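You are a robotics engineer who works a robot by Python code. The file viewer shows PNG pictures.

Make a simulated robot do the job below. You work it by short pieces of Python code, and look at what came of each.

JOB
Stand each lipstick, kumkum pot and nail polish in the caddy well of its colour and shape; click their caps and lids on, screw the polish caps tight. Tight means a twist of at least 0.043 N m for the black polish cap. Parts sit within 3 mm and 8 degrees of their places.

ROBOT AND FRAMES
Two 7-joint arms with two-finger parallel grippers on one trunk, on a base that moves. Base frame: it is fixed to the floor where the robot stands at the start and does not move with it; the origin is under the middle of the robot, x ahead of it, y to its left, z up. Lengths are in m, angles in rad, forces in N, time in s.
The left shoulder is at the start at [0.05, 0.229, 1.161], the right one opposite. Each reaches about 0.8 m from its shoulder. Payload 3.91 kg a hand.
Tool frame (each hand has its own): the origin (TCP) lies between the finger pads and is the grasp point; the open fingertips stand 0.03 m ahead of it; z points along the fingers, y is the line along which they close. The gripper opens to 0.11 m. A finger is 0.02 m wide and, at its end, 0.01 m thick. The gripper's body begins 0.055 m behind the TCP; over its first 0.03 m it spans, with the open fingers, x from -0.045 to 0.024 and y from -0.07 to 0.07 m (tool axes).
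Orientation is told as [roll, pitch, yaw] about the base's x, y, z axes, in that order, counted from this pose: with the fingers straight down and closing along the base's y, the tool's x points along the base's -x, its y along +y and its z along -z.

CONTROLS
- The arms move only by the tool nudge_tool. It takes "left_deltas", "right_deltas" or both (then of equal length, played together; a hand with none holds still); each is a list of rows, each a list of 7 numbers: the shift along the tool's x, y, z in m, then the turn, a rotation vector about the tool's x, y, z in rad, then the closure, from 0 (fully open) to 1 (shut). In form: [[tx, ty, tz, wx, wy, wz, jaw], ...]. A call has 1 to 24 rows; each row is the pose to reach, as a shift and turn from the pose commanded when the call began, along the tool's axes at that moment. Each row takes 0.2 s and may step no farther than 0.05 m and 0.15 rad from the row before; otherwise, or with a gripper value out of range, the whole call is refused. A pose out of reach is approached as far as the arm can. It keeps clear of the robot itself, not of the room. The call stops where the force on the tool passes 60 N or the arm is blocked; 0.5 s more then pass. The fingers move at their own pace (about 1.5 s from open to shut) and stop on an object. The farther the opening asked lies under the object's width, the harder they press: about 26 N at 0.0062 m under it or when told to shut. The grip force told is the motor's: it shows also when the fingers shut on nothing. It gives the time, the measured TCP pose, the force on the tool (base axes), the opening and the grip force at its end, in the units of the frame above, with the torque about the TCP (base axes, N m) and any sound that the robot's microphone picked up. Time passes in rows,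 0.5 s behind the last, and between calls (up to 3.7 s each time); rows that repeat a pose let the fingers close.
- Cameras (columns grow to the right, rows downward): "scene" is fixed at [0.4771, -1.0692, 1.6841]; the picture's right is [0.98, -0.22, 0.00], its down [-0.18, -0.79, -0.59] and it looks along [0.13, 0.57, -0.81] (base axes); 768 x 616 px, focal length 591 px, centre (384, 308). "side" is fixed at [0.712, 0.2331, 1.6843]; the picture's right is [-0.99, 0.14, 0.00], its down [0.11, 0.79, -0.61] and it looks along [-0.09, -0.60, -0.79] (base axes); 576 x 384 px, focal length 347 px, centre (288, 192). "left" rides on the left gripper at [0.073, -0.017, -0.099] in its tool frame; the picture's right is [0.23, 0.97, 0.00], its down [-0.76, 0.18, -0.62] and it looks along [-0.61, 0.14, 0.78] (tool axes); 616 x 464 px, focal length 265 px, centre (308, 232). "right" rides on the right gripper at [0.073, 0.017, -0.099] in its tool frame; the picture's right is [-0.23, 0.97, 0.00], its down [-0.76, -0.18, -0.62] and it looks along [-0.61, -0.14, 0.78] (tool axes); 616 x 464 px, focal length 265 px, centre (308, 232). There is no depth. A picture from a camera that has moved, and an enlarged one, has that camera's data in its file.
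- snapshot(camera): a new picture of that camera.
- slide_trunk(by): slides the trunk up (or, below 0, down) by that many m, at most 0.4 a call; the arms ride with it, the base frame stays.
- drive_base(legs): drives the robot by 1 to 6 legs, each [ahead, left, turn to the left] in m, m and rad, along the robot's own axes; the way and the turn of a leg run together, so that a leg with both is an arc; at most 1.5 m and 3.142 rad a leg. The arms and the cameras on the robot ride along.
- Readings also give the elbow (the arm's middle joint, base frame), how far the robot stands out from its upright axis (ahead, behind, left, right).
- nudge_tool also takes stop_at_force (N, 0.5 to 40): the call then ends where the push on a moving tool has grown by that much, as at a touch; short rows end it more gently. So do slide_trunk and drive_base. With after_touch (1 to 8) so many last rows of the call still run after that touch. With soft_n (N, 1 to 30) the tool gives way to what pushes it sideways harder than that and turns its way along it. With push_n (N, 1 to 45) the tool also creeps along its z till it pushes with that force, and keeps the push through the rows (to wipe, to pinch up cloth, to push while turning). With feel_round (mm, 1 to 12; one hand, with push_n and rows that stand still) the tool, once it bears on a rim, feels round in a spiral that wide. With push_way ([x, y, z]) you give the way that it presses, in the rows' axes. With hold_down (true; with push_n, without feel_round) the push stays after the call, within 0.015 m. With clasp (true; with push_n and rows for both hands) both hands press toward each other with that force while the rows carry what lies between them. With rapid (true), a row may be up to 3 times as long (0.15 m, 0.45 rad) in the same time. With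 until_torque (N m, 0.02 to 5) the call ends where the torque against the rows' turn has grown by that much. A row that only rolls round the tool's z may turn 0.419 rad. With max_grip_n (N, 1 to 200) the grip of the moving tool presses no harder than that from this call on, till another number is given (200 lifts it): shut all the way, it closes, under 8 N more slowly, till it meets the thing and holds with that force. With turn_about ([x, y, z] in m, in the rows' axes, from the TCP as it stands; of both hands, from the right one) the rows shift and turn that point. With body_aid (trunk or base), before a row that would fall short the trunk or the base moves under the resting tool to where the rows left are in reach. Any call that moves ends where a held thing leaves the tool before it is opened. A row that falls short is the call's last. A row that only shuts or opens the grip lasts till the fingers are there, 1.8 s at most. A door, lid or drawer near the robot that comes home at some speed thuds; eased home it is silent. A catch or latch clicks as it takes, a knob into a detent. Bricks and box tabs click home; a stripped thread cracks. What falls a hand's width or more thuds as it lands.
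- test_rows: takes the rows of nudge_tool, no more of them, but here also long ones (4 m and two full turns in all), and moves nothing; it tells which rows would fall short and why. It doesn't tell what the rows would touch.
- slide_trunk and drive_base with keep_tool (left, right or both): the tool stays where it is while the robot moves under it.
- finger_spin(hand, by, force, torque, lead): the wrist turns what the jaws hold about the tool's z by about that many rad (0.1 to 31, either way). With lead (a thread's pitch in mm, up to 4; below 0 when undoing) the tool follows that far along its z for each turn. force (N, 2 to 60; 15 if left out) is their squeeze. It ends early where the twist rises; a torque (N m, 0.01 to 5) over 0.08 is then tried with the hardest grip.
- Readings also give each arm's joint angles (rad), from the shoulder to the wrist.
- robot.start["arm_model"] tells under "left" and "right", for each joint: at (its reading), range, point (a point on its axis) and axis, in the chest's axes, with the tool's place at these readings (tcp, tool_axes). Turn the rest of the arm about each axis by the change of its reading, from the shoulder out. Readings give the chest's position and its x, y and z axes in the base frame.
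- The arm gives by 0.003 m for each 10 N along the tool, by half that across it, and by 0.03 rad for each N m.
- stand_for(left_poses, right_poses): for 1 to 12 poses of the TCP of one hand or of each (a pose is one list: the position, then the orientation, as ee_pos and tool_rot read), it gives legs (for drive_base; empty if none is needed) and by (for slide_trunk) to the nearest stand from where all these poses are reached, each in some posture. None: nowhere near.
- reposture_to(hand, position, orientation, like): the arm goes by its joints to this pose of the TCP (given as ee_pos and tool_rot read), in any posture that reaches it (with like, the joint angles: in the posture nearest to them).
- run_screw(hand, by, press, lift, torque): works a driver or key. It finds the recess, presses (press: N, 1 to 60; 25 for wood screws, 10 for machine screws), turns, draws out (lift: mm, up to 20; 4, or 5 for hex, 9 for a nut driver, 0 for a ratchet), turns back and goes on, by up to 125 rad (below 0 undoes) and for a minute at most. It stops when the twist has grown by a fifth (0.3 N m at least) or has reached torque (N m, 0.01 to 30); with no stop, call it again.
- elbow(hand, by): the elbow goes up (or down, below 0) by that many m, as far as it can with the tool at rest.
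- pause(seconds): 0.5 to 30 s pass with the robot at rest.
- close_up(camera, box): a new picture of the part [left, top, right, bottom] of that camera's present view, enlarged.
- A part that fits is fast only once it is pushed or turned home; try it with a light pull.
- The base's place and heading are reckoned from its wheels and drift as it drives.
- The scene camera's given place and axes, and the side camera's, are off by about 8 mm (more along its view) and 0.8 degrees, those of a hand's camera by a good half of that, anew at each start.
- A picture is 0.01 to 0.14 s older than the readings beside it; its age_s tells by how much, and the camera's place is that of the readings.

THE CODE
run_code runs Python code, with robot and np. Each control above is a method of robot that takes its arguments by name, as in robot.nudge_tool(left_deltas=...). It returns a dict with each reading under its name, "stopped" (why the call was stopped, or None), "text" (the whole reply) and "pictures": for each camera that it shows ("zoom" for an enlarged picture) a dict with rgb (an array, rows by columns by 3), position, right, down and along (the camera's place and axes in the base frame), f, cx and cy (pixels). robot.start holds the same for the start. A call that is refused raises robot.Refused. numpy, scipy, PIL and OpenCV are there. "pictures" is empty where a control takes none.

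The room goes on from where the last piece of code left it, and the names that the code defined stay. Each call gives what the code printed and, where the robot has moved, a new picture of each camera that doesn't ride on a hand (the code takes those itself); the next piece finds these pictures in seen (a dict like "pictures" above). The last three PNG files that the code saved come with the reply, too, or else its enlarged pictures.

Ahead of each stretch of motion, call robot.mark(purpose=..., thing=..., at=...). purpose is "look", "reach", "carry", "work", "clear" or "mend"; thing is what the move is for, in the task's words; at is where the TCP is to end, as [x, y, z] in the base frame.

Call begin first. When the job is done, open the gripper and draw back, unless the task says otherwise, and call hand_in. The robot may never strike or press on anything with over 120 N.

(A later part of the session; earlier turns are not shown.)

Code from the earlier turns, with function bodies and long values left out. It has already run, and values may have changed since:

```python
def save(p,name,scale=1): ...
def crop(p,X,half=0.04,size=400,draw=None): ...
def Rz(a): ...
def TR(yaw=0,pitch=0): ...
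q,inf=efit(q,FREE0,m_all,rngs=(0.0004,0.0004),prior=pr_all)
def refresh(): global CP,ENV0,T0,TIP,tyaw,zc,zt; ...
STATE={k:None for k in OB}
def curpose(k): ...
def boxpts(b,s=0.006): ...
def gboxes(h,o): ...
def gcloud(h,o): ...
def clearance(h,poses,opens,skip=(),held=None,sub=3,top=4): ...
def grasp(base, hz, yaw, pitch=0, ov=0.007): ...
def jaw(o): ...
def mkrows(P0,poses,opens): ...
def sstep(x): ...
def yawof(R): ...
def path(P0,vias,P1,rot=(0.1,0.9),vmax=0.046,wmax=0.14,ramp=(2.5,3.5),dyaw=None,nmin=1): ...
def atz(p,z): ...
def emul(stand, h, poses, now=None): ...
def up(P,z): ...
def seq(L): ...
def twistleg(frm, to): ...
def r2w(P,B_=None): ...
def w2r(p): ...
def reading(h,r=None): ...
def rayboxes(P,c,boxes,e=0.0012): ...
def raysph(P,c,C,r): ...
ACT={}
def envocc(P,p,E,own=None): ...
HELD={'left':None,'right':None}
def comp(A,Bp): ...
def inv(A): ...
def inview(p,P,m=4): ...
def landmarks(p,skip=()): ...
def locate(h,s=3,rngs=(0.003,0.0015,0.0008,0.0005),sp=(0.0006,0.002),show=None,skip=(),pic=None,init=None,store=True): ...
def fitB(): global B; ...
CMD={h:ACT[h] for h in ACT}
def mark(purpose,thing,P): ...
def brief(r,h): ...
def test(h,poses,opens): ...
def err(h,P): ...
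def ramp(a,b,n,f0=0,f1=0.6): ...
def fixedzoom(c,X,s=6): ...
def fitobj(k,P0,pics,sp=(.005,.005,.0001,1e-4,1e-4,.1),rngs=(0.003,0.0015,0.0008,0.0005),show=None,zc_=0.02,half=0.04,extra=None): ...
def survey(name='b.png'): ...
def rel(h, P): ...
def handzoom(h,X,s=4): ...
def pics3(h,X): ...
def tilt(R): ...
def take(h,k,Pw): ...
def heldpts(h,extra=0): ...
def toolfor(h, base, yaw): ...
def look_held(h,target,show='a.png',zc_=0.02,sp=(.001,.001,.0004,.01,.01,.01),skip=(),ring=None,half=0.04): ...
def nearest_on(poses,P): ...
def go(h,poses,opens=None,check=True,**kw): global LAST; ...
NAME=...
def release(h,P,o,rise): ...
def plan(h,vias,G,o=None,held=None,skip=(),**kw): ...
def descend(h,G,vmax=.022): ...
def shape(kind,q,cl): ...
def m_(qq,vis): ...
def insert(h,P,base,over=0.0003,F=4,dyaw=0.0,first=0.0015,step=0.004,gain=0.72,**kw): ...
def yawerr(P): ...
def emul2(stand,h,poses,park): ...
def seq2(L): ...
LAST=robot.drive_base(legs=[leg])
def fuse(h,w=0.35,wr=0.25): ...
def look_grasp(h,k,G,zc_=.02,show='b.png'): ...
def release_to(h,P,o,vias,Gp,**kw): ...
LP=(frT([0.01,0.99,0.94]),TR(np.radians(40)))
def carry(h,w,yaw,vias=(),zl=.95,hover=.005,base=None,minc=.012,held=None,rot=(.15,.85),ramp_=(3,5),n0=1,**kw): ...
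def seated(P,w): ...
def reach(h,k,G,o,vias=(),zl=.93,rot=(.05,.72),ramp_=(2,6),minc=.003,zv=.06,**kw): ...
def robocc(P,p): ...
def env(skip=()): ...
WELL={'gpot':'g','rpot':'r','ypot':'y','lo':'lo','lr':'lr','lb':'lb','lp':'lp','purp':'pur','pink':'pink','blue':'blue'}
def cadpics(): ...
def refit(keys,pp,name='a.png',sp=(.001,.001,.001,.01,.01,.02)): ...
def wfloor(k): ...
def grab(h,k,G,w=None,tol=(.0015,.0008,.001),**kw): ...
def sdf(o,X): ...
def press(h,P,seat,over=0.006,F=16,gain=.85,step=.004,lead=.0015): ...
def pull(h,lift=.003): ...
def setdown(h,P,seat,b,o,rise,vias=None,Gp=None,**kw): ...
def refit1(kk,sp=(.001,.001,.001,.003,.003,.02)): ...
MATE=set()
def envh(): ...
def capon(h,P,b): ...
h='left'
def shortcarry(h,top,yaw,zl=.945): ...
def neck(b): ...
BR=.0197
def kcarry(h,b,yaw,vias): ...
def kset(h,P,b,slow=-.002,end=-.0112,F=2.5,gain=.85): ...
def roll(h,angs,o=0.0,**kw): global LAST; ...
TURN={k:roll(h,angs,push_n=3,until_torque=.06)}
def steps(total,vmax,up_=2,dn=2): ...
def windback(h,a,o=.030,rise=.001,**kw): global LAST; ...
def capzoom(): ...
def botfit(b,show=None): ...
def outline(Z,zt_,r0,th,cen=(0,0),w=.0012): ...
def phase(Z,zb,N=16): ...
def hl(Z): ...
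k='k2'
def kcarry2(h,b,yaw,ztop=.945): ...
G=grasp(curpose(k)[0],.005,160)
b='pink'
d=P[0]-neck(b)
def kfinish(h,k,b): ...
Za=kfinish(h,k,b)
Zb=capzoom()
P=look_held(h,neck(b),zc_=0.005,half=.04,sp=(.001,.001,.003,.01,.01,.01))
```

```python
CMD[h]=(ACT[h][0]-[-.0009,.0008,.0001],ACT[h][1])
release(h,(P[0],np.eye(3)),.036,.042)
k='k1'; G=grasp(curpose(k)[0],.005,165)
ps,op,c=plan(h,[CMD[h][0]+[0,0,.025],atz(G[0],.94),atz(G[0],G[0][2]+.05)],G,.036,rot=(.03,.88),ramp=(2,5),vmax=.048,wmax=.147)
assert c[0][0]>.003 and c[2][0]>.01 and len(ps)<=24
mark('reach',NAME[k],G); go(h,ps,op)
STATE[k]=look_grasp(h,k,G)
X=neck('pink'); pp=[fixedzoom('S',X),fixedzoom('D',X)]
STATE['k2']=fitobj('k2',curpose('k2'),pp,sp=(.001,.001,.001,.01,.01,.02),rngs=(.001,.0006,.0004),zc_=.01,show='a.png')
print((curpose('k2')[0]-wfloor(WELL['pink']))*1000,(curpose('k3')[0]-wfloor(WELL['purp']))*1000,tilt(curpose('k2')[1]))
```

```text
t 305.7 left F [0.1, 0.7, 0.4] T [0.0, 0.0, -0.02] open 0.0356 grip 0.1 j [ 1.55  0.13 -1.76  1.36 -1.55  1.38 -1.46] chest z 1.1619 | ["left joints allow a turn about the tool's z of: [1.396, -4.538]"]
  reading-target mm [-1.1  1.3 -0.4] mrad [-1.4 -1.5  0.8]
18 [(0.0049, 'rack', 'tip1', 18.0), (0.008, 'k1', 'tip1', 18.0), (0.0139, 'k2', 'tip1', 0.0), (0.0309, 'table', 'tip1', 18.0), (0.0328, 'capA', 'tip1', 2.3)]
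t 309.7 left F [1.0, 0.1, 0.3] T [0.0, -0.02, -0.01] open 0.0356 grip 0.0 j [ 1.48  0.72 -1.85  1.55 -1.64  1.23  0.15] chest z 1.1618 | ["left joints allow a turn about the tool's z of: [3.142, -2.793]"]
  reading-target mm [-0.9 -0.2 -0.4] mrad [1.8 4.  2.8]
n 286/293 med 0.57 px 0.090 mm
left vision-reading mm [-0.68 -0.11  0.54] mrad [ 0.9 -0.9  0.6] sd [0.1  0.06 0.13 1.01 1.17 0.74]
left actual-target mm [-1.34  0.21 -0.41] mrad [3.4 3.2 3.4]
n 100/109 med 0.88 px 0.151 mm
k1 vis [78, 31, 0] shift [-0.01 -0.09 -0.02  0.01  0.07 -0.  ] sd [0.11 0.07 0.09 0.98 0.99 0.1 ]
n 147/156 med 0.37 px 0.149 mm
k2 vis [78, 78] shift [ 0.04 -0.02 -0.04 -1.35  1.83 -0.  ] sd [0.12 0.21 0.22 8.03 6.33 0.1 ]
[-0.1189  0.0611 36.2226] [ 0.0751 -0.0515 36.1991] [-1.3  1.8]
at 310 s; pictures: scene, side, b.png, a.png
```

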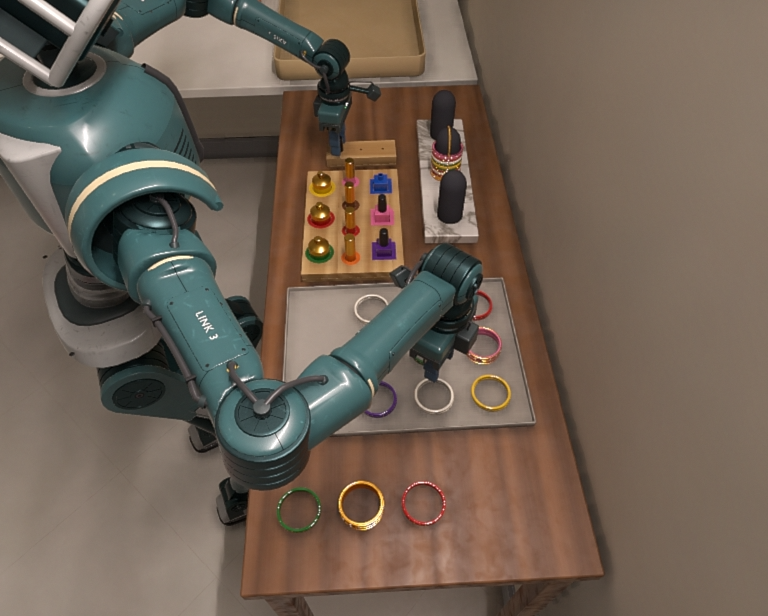

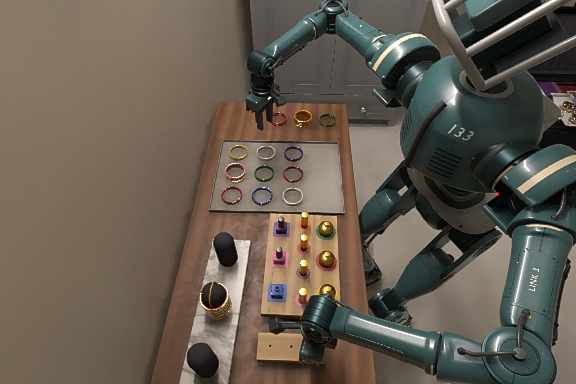

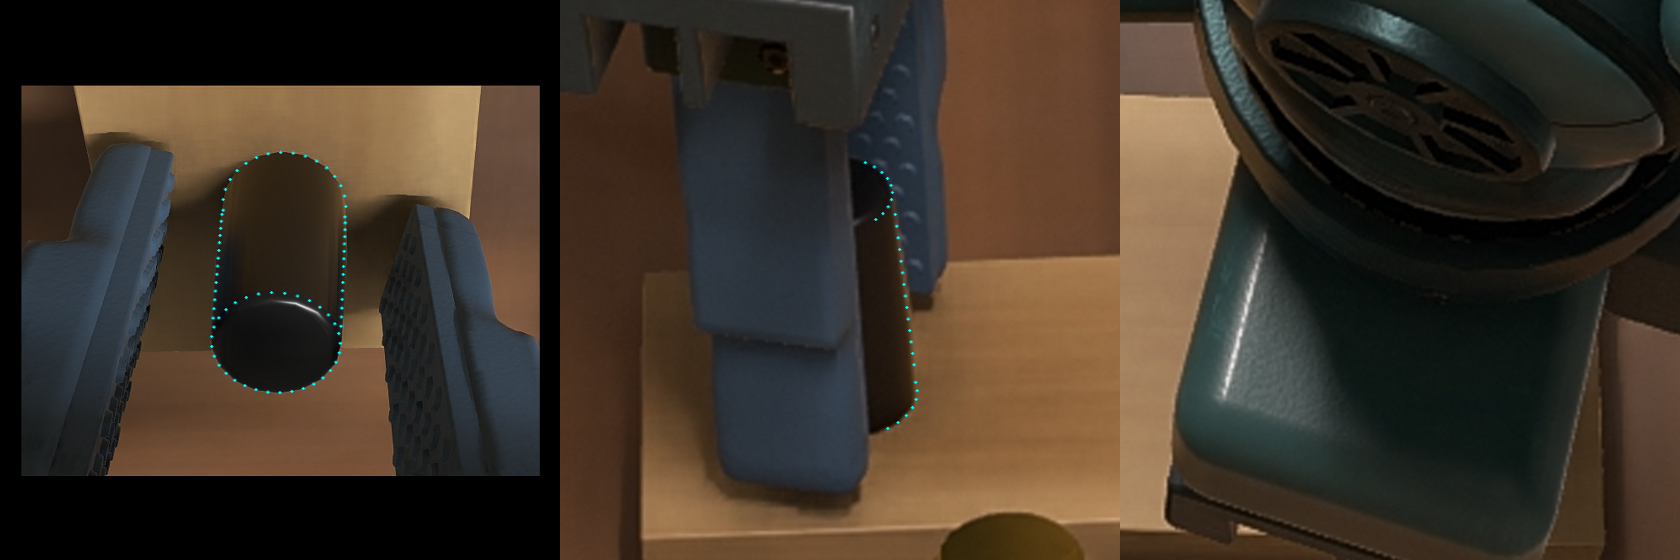

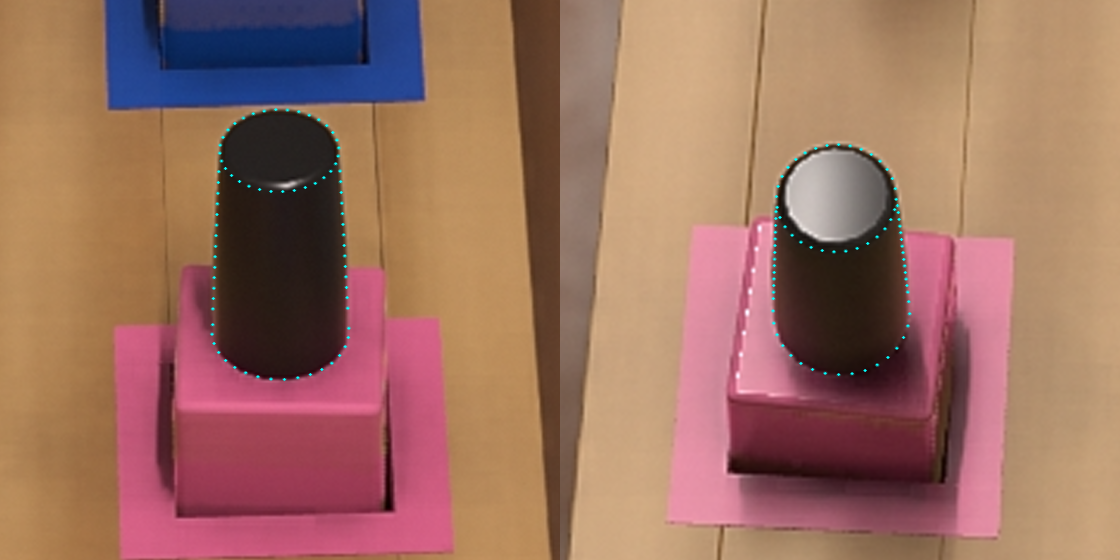

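```python
G=grasp(curpose(k)[0],.005,165)
grab(h,k,G,w=.0203,tol=(.0005,.0008,.0015))
b='blue'; MATE.add(b)
P=kcarry2(h,b,310)
```

```text
t 311.0 left F [-0.2, 0.7, -0.1] T [-0.02, -0.02, -0.04] open 0.0186 grip 11.0 j [ 1.48  0.72 -1.85  1.55 -1.63  1.23  0.14] chest z 1.1618 | ["left joints allow a turn about the tool's z of: [3.142, -2.793]"]
  reading-target mm [-1.9 -0.1 -0.7] mrad [-2.7  3.9  4.8]
21 [(0.0026, 'blue', 'held', 18.0), (0.0125, 'rack', 'held', 0.0), (0.0346, 'caddy', 'held', 18.0), (0.0381, 'capB', 'held', 11.3), (0.0392, 'lp', 'tip-1', 18.0)]
[[0.0, 0.0, 4.2], [0.0, 0.0, 15.5], [0.0, -0.0, 31.9], [0.0, 0.0, 49.0], [0.0, 0.0, 64.5]]
t 315.5 left F [-0.9, 0.5, 0.3] T [0.04, 0.01, -0.03] open 0.0185 grip 10.3 j [ 1.57  0.3  -1.82  1.34 -1.51  1.33  2.84] chest z 1.1622 | ["left joints allow a turn about the tool's z of: [5.76, -0.175]"]
  reading-target mm [-0.5  0.8 -1. ] mrad [-0.   5.2 -0.8]
n 760/774 med 0.40 px 0.087 mm
left vision-reading mm [-1.16 -0.59 -0.06] mrad [ 0.1 -1.1 -1.4] sd [0.05 0.06 0.1  0.69 0.65 0.29]
n 112/124 med 0.56 px 0.129 mm
k1 vis [55, 37, 32] shift [ 0.02  0.24  0.   -3.72  2.61  0.  ] sd [0.15 0.15 0.17 5.79 5.66 0.1 ]
in hand [0.0005 0.0001 0.032 ] base-target mm [-1.85  0.65 22.05] tilt [-5.  6.]
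left actual-target mm [-1.77  0.45 -0.66] mrad [-1.2  3.4 -3.3]
n 238/248 med 0.53 px 0.150 mm
blue vis [77, 111, 60] shift [ 0.03  0.11 -0.06 -0.09 -0.48 -3.79] sd [0.06 0.07 0.11 1.94 1.91 6.7 ]
[-1.8852  0.5405 22.1009]
at 316 s; pictures: scene, side, a.png, b.png
```

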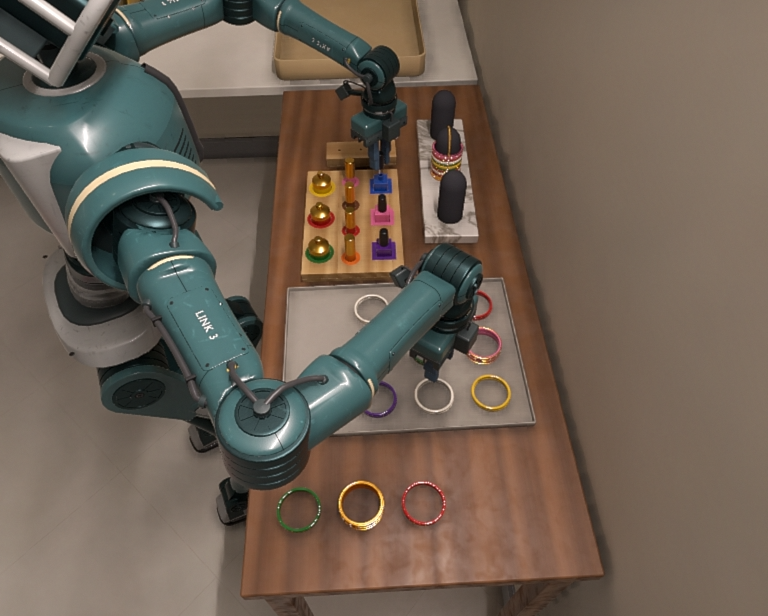

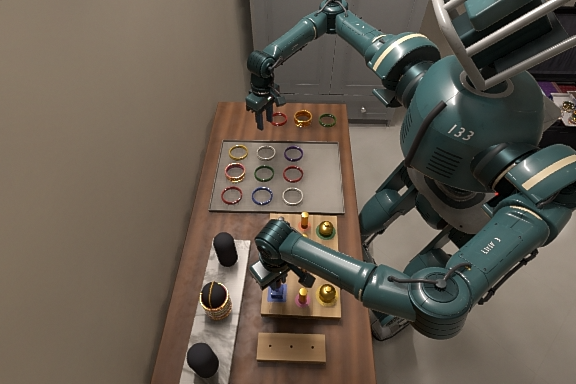

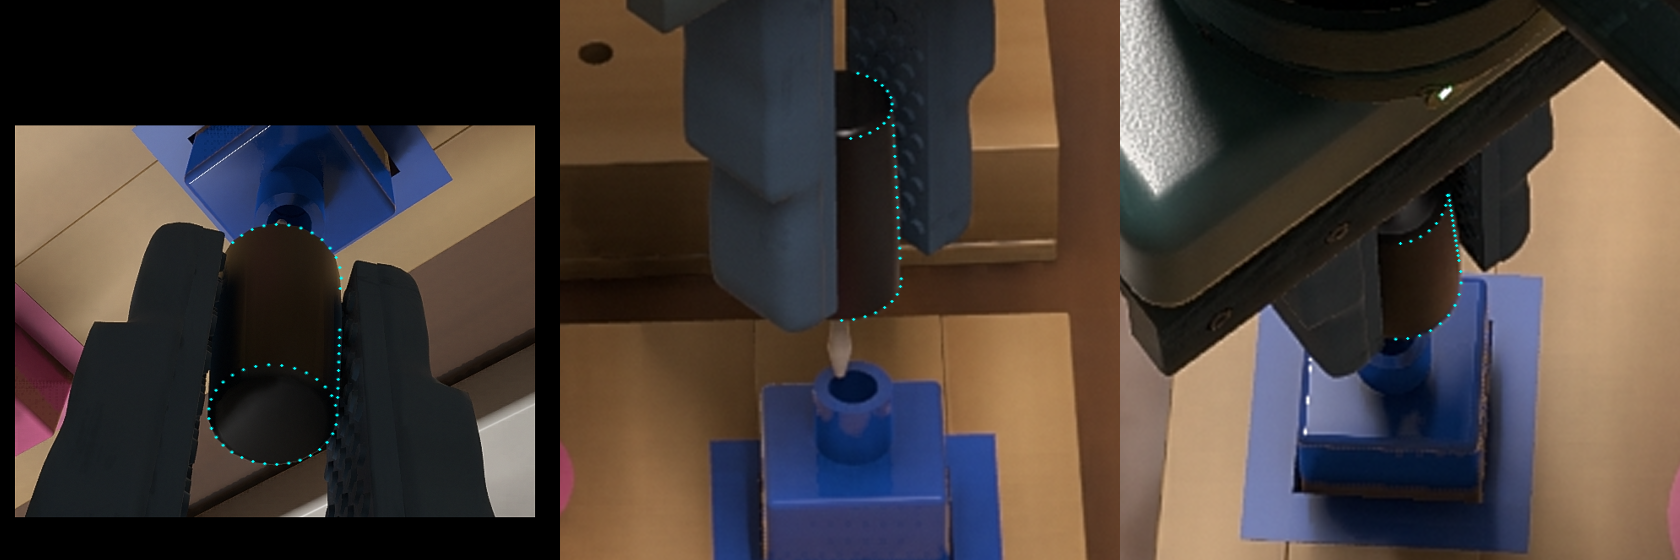

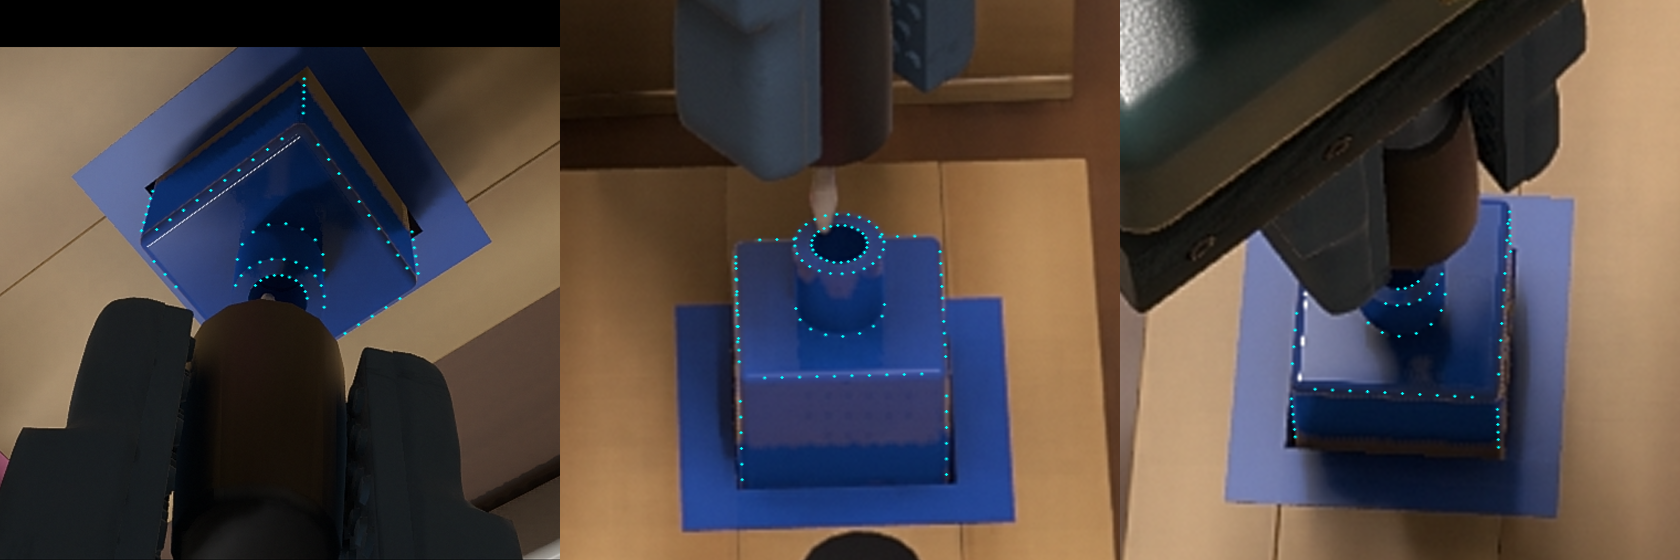

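```python
kset(h,P,b,slow=-.0035,end=-.009,gain=1.0)
P=look_held(h,neck(b),zc_=0.005,half=.04,sp=(.001,.001,.001,.01,.01,.01),show='b.png')
d=P[0]-neck(b); assert abs(d[2]+.0055)<.001 and np.linalg.norm(d[:2])<.0012
mark('work',NAME[k],up(CMD[h],-.005))
TURN[k]=roll(h,steps(5.68,.33,2,1),push_n=3,until_torque=.06)
P=look_held(h,neck(b),zc_=0.005,half=.04,sp=(.001,.001,.001,.01,.01,.01))
```

```text
t 318.7 left F [-0.6, 0.3, 0.3] T [0.05, 0.01, 0.0] open 0.0185 grip 9.7 j [ 1.52  0.28 -1.84  1.3  -1.54  1.28  2.83] chest z 1.1622 | ["left joints allow a turn about the tool's z of: [5.76, -0.175]", "stopped in row 13 (left hand): the force on the tool changed by as much as was asked; the commanded pose now lies on the row's line, as far along as the tool got"]
  reading-target mm [0.1 1.2 1.3] mrad [1.6 0.4 6.2]
n 488/500 med 0.45 px 0.078 mm
left vision-reading mm [-1.42 -0.11  0.19] mrad [-1.   0.5 -1.4] sd [0.04 0.06 0.11 0.79 0.76 0.37]
n 108/121 med 0.55 px 0.097 mm
k1 vis [55, 36, 30] shift [-0.15 -0.04  0.03 -0.87  1.24 -0.  ] sd [0.13 0.13 0.19 5.63 5.57 0.1 ]
in hand [ 0.0006 -0.      0.0319] base-target mm [ 0.91  0.38 -5.39] tilt [-4.5  5.2]
left actual-target mm [-0.76  0.84  1.13] mrad [0.1 1.4 4.6]
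t 323.0 left F [-0.1, 0.1, 3.0] T [0.03, -0.01, -0.06] open 0.0185 grip 10.4 j [ 1.48  0.29 -1.78  1.29 -1.59  1.32 -2.85] chest z 1.1622 | ["left joints allow a turn about the tool's z of: [0.0, -5.76]"]
  turned rad 5.689 dz mm -2.1 dxy [-1.2 -0.7]
n 403/414 med 0.64 px 0.091 mm
left vision-reading mm [-0.25  0.36  0.81] mrad [-0.6  0.7 -0.3] sd [0.04 0.05 0.11 0.87 0.92 0.44]
n 52/64 med 0.60 px 0.073 mm
k1 vis [57, 7, 0] shift [-0.08  0.05  0.07 -1.59 -5.26  0.  ] sd [0.24 0.13 0.39 5.84 7.93 0.1 ]
in hand [ 0.0006 -0.      0.0319] base-target mm [ 0.39 -0.17 -7.67] tilt [-5.8 -1. ]
left actual-target mm [-1.02  0.41  0.88] mrad [ 2.9  1.2 -3.5]
at 323 s; pictures: scene, side, b.png, a.png
```

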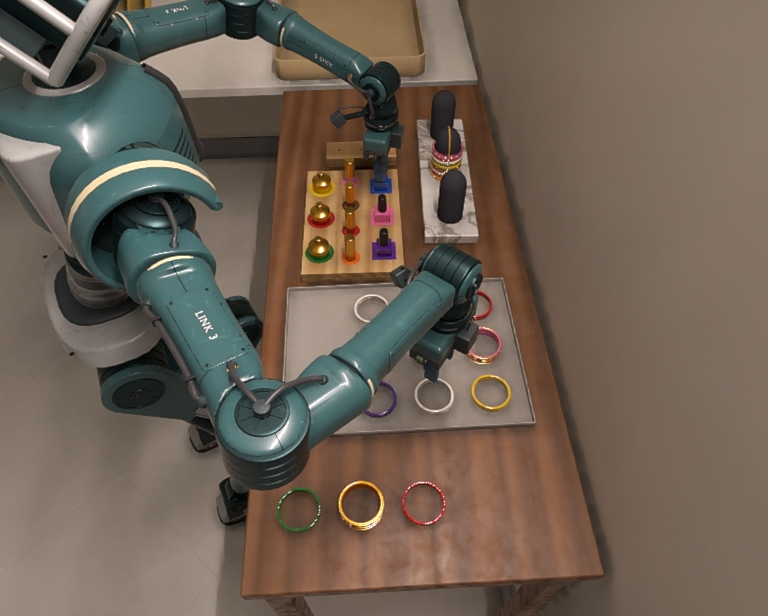

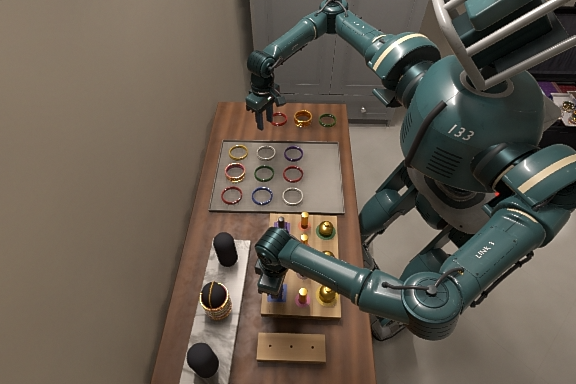

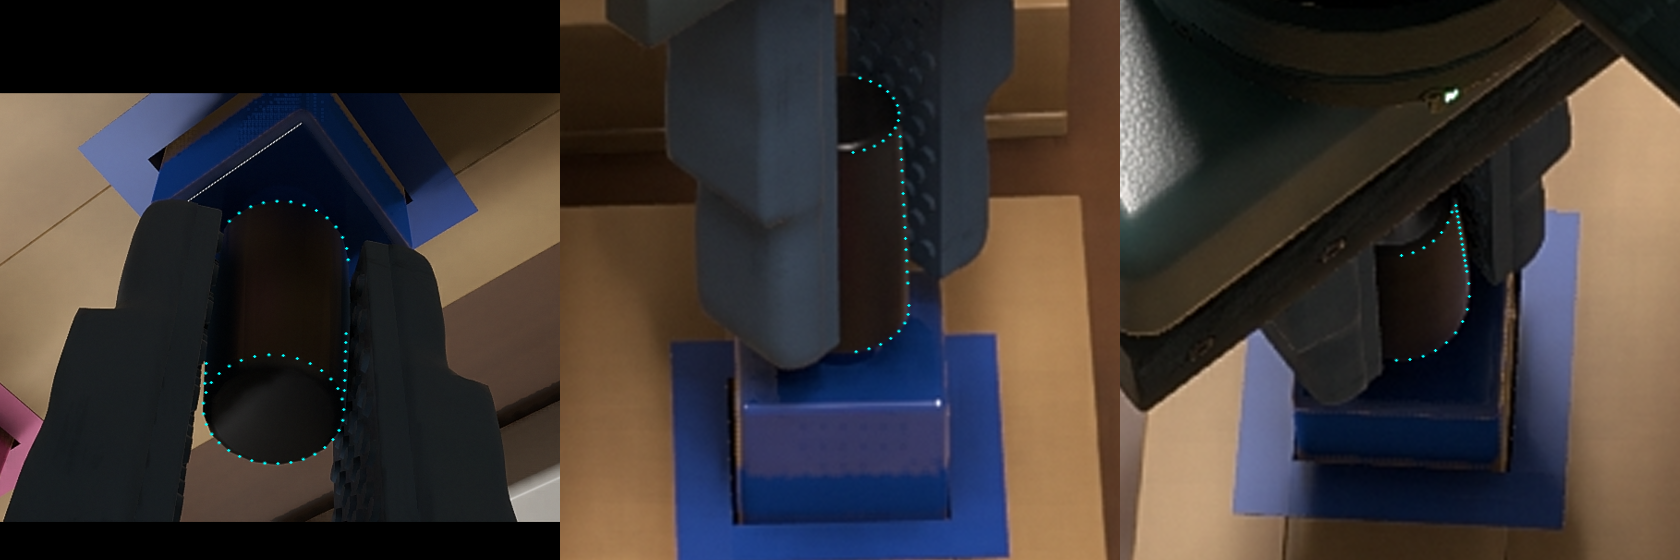

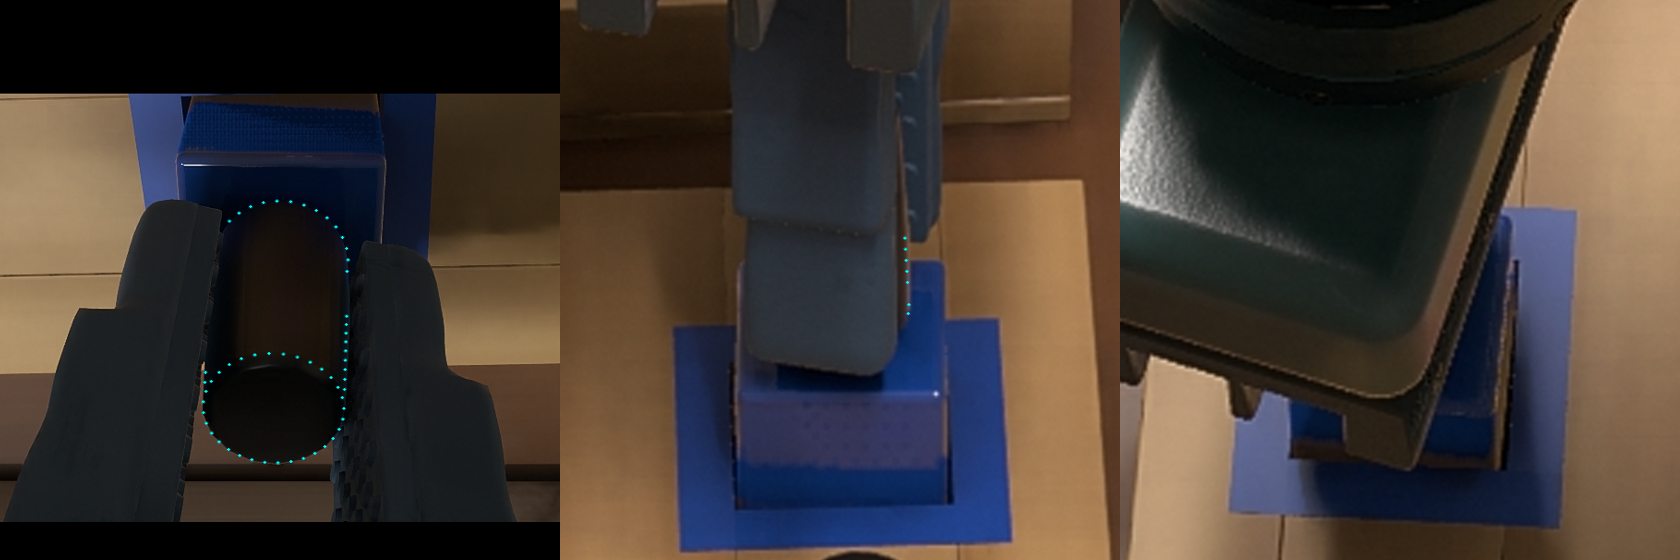

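```python
Za=kfinish(h,k,b); Zb=capzoom()
P=look_held(h,neck(b),zc_=0.005,half=.04,sp=(.001,.001,.003,.01,.01,.01))
y1=botfit(b,'b.png'); print([phase(Z,HELD[h][1][0][2]) for Z in(Za,Zb) if Z is not None])
```

```text
t 327.2 left F [0.1, -0.3, 0.5] T [0.01, 0.03, 0.02] open 0.0186 grip 10.2 j [ 1.45  0.3  -1.74  1.29 -1.62  1.34  1.55] chest z 1.1623 | ["left joints allow a turn about the tool's z of: [4.538, -1.396]"]
t 330.6 left F [0.5, -0.3, 2.1] T [0.03, 0.01, -0.01] open 0.0183 grip 12.4 j [ 1.46  0.3  -1.76  1.3  -1.61  1.33 -2.85] chest z 1.1623 | ["left joints allow a turn about the tool's z of: [0.0, -5.76]"]
  turned rad 4.402 dz mm -1.7 dxy [0.1 0.1]
t 335.2 left F [0.4, 0.2, 1.0] T [-0.03, 0.0, -0.01] open 0.0191 grip 10.6 j [ 1.41  0.3  -1.68  1.3  -1.68  1.37  1.15] chest z 1.1635 | ["left joints allow a turn about the tool's z of: [4.014, -1.92]"]
t 340.6 left F [0.0, 0.3, -0.4] T [0.02, -0.01, -0.05] open 0.0184 grip 11.8 j [ 1.43  0.3  -1.72  1.29 -1.64  1.35 -1.63] chest z 1.1634 | ["left joints allow a turn about the tool's z of: [1.222, -4.538]", 'stopped in row 19 (left hand): the torque grew by the amount asked; the commanded pose is now the measured one']
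  turned rad 2.781 dz mm -0.9 dxy [-0.2 -1. ]
{'k3': np.float64(12.822547333019225), 'k2': np.float64(12.739558856460043), 'k1': np.float64(12.872573495816216)}
n 363/369 med 0.39 px 0.061 mm
left vision-reading mm [-0.74 -0.   -0.29] mrad [ 1.2  0.1 -0.8] sd [0.05 0.07 0.1  1.23 0.89 0.45]
n 95/109 med 0.57 px 0.115 mm
k1 vis [54, 43, 12] shift [ 0.8   0.78  1.02  3.87 -0.71  0.  ] sd [0.13 0.2  0.31 7.01 5.59 0.1 ]
in hand [-0.0005  0.      0.0308] base-target mm [  0.46  -0.26 -10.38] tilt [-0.5 -3.3]
left actual-target mm [-1.83  0.33 -2.26] mrad [0.1 2.4 4. ]
n 77/77 med 0.40 px 0.120 mm
blue vis [23, 31, 23] shift [  0.37   0.83   0.02  -5.61  -5.01 -22.76] sd [0.13 0.14 0.17 8.73 8.32 8.43]
blue yaw in well -0.024
[(np.float64(-0.156), np.float64(0.053), np.float64(0.026)), (np.float64(-0.002), np.float64(0.059), np.float64(0.024))]
at 341 s; pictures: scene, side, a.png, b.png
```

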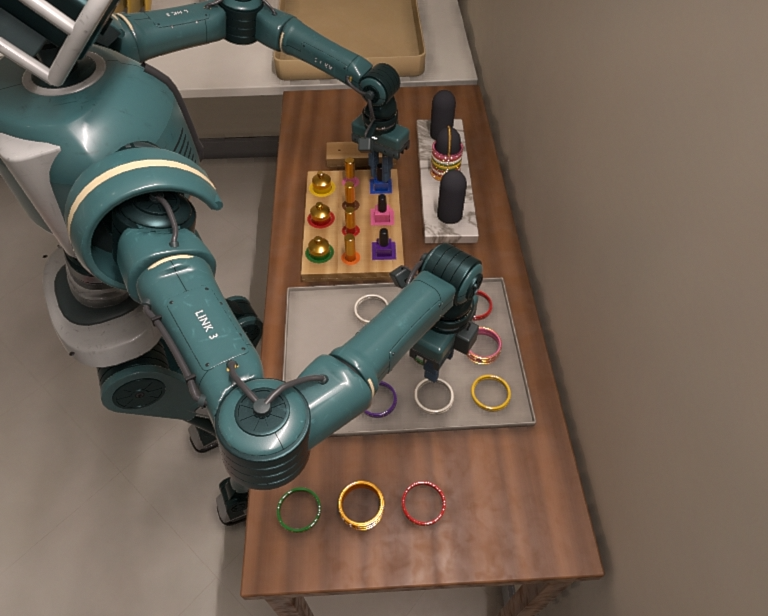

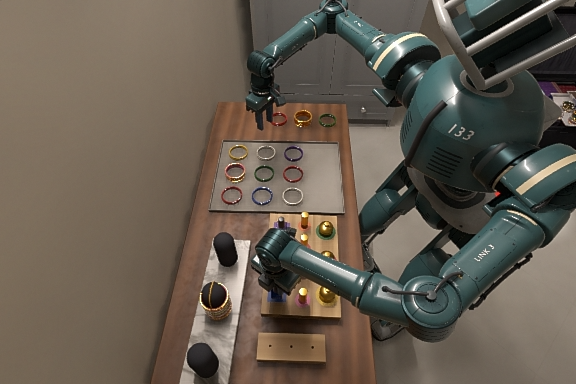

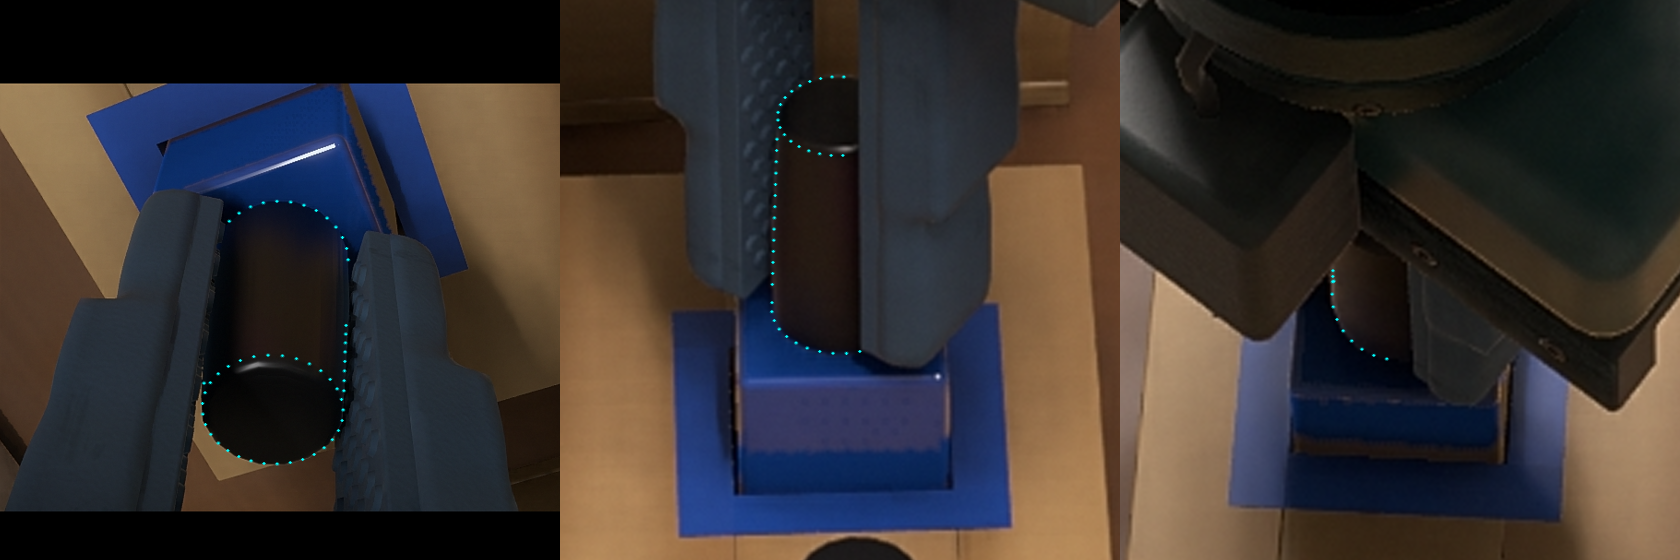

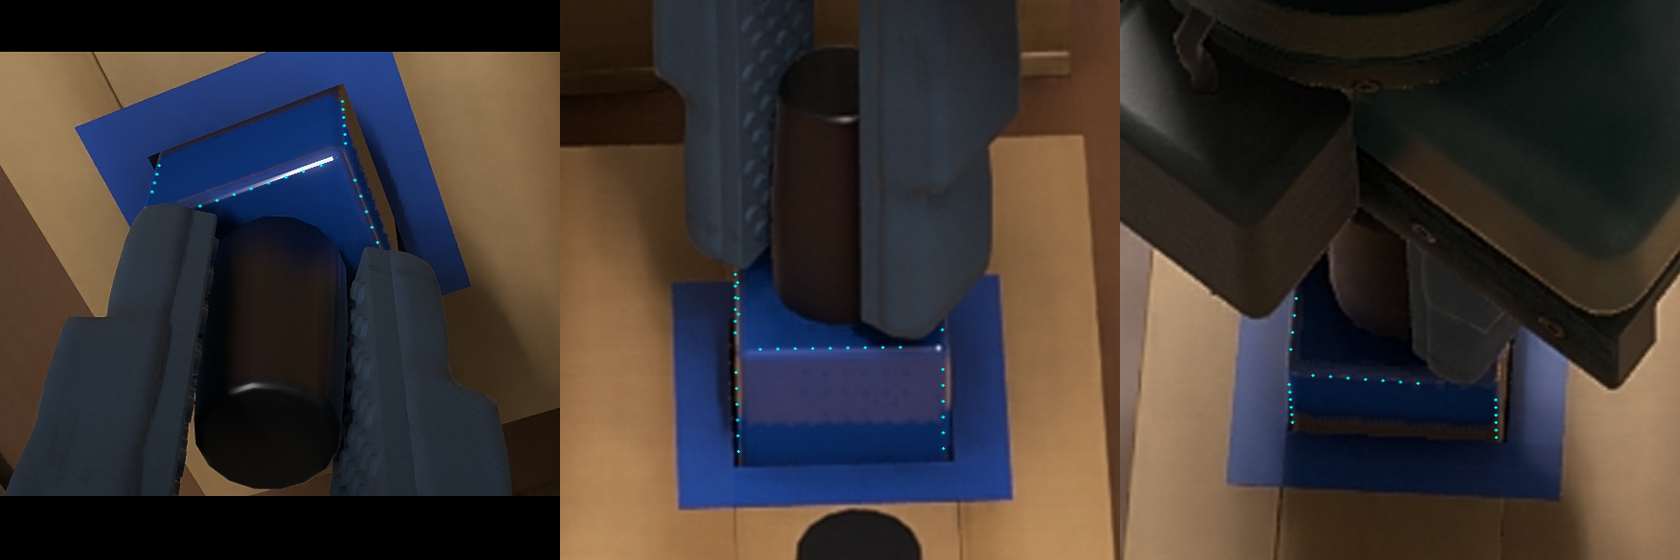

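```python
CMD[h]=(ACT[h][0]-[-.0009,.0006,.0001],ACT[h][1])
STATE[k]=(P[0],np.eye(3)); HELD[h]=None
Gp=(atz(LP[0],.97),LP[1])
ps=[CMD[h]]+path(CMD[h],[CMD[h][0]+[0,0,.03],CMD[h][0]+[0,0,.06],atz(CMD[h][0],.97)],Gp,rot=(.25,.9),ramp=(2.5,3.5),vmax=.046)
op=[.036 if p[0][2]<CMD[h][0][2]+.06 else .07 for p in ps]
c=clearance(h,ps,op,skip=(b,)); print(len(ps),c); assert c[0][0]>.004
mark('clear',NAME[k],Gp); go(h,ps,op)
print(WELL)
```

```text
13 [(0.0069, 'k1', 'tip1', 0.0), (0.023, 'capB', 'fing1', 1.0), (0.023, 'lp', 'fing1', 0.0), (0.0248, 'caddy', 'tip1', 0.0)]
t 343.9 left F [0.8, -0.8, -0.4] T [0.01, -0.03, 0.01] open 0.0695 grip 0.1 j [ 1.62  1.26 -1.65  2.   -1.57  1.54 -2.15] chest z 1.1638 | ["left joints allow a turn about the tool's z of: [0.698, -5.061]"]
  reading-target mm [-1.6  0.1 -0.9] mrad [-1.7  1.6  7.4]
{'gpot': 'g', 'rpot': 'r', 'ypot': 'y', 'lo': 'lo', 'lr': 'lr', 'lb': 'lb', 'lp': 'lp', 'purp': 'pur', 'pink': 'pink', 'blue': 'blue'}
at 344 s; pictures: scene, side
```

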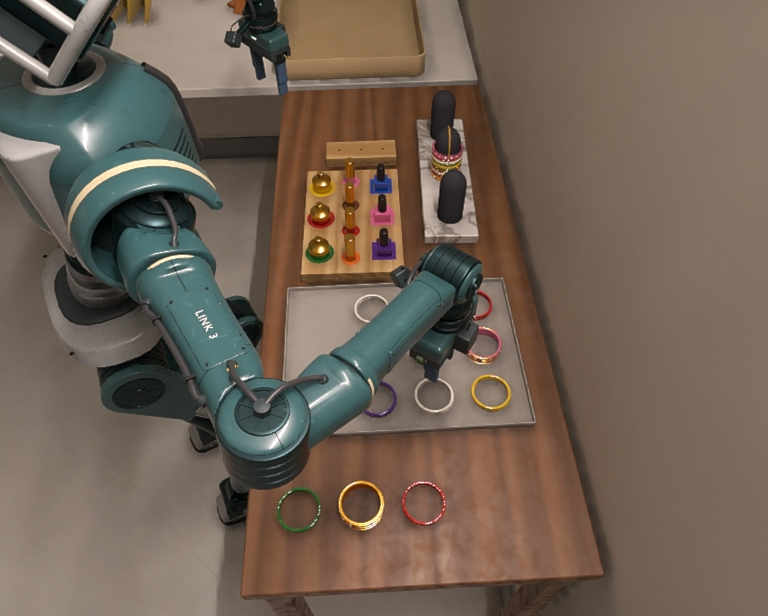

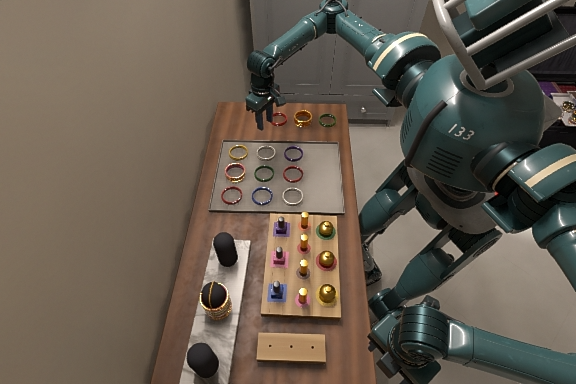

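```python
pp=cadpics()
pairs={'lid2':'gpot','lid1':'ypot','lid3':'rpot','capD':'lr','capC':'lo','capA':'lb','capB':'lp','k3':'purp','k2':'pink','k1':'blue'}
import io,contextlib
for kk,bb in pairs.items():
    with contextlib.redirect_stdout(io.StringIO()):
        Pk=fitobj(kk,curpose(kk),pp,sp=(.001,.001,.001,.02,.02,.02),rngs=(.001,.0006,.0004),zc_=.015)
    print(kk,bb,'base - well floor mm',((Pk[0]-wfloor(WELL[bb]))*1000).round(2),'tilt mrad',tilt(Pk[1]))
save(np.hstack([crop(p,np.r_[q['cad'][:2],.83],.16,980) for p in pp]),'a.png')
save(np.hstack([robot.start['pictures']['scene']['rgb'],robot.snapshot(camera='scene')['pictures']['scene']['rgb']]),'b.png')
save(np.hstack([robot.start['pictures']['side']['rgb'],robot.snapshot(camera='side')['pictures']['side']['rgb']]),'c.png',1.7)
```

```text
lid2 gpot base - well floor mm [-0.1  -0.71 27.96] tilt mrad [-0.6 -1. ]
lid1 ypot base - well floor mm [ 0.08 -0.26 28.05] tilt mrad [ 0.9 -0.7]
lid3 rpot base - well floor mm [ 0.02 -0.3  27.98] tilt mrad [-1.8 -0.5]
capD lr base - well floor mm [ 0.41 -0.85 32.19] tilt mrad [-2.3  1.8]
capC lo base - well floor mm [ 0.17 -0.3  32.17] tilt mrad [-4.1  1.9]
capA lb base - well floor mm [-0.33 -0.51 32.11] tilt mrad [-1.4  2.9]
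capB lp base - well floor mm [ 0.35  0.86 32.14] tilt mrad [-0.5  2.1]
k3 purp base - well floor mm [ 0.05 -0.05 36.15] tilt mrad [-1.1  3.1]
k2 pink base - well floor mm [-0.13 -0.02 36.25] tilt mrad [-5.3  3.1]
k1 blue base - well floor mm [ 0.13 -0.42 36.17] tilt mrad [-7.   3.8]
at 344 s; pictures: a.png, b.png, c.png
```

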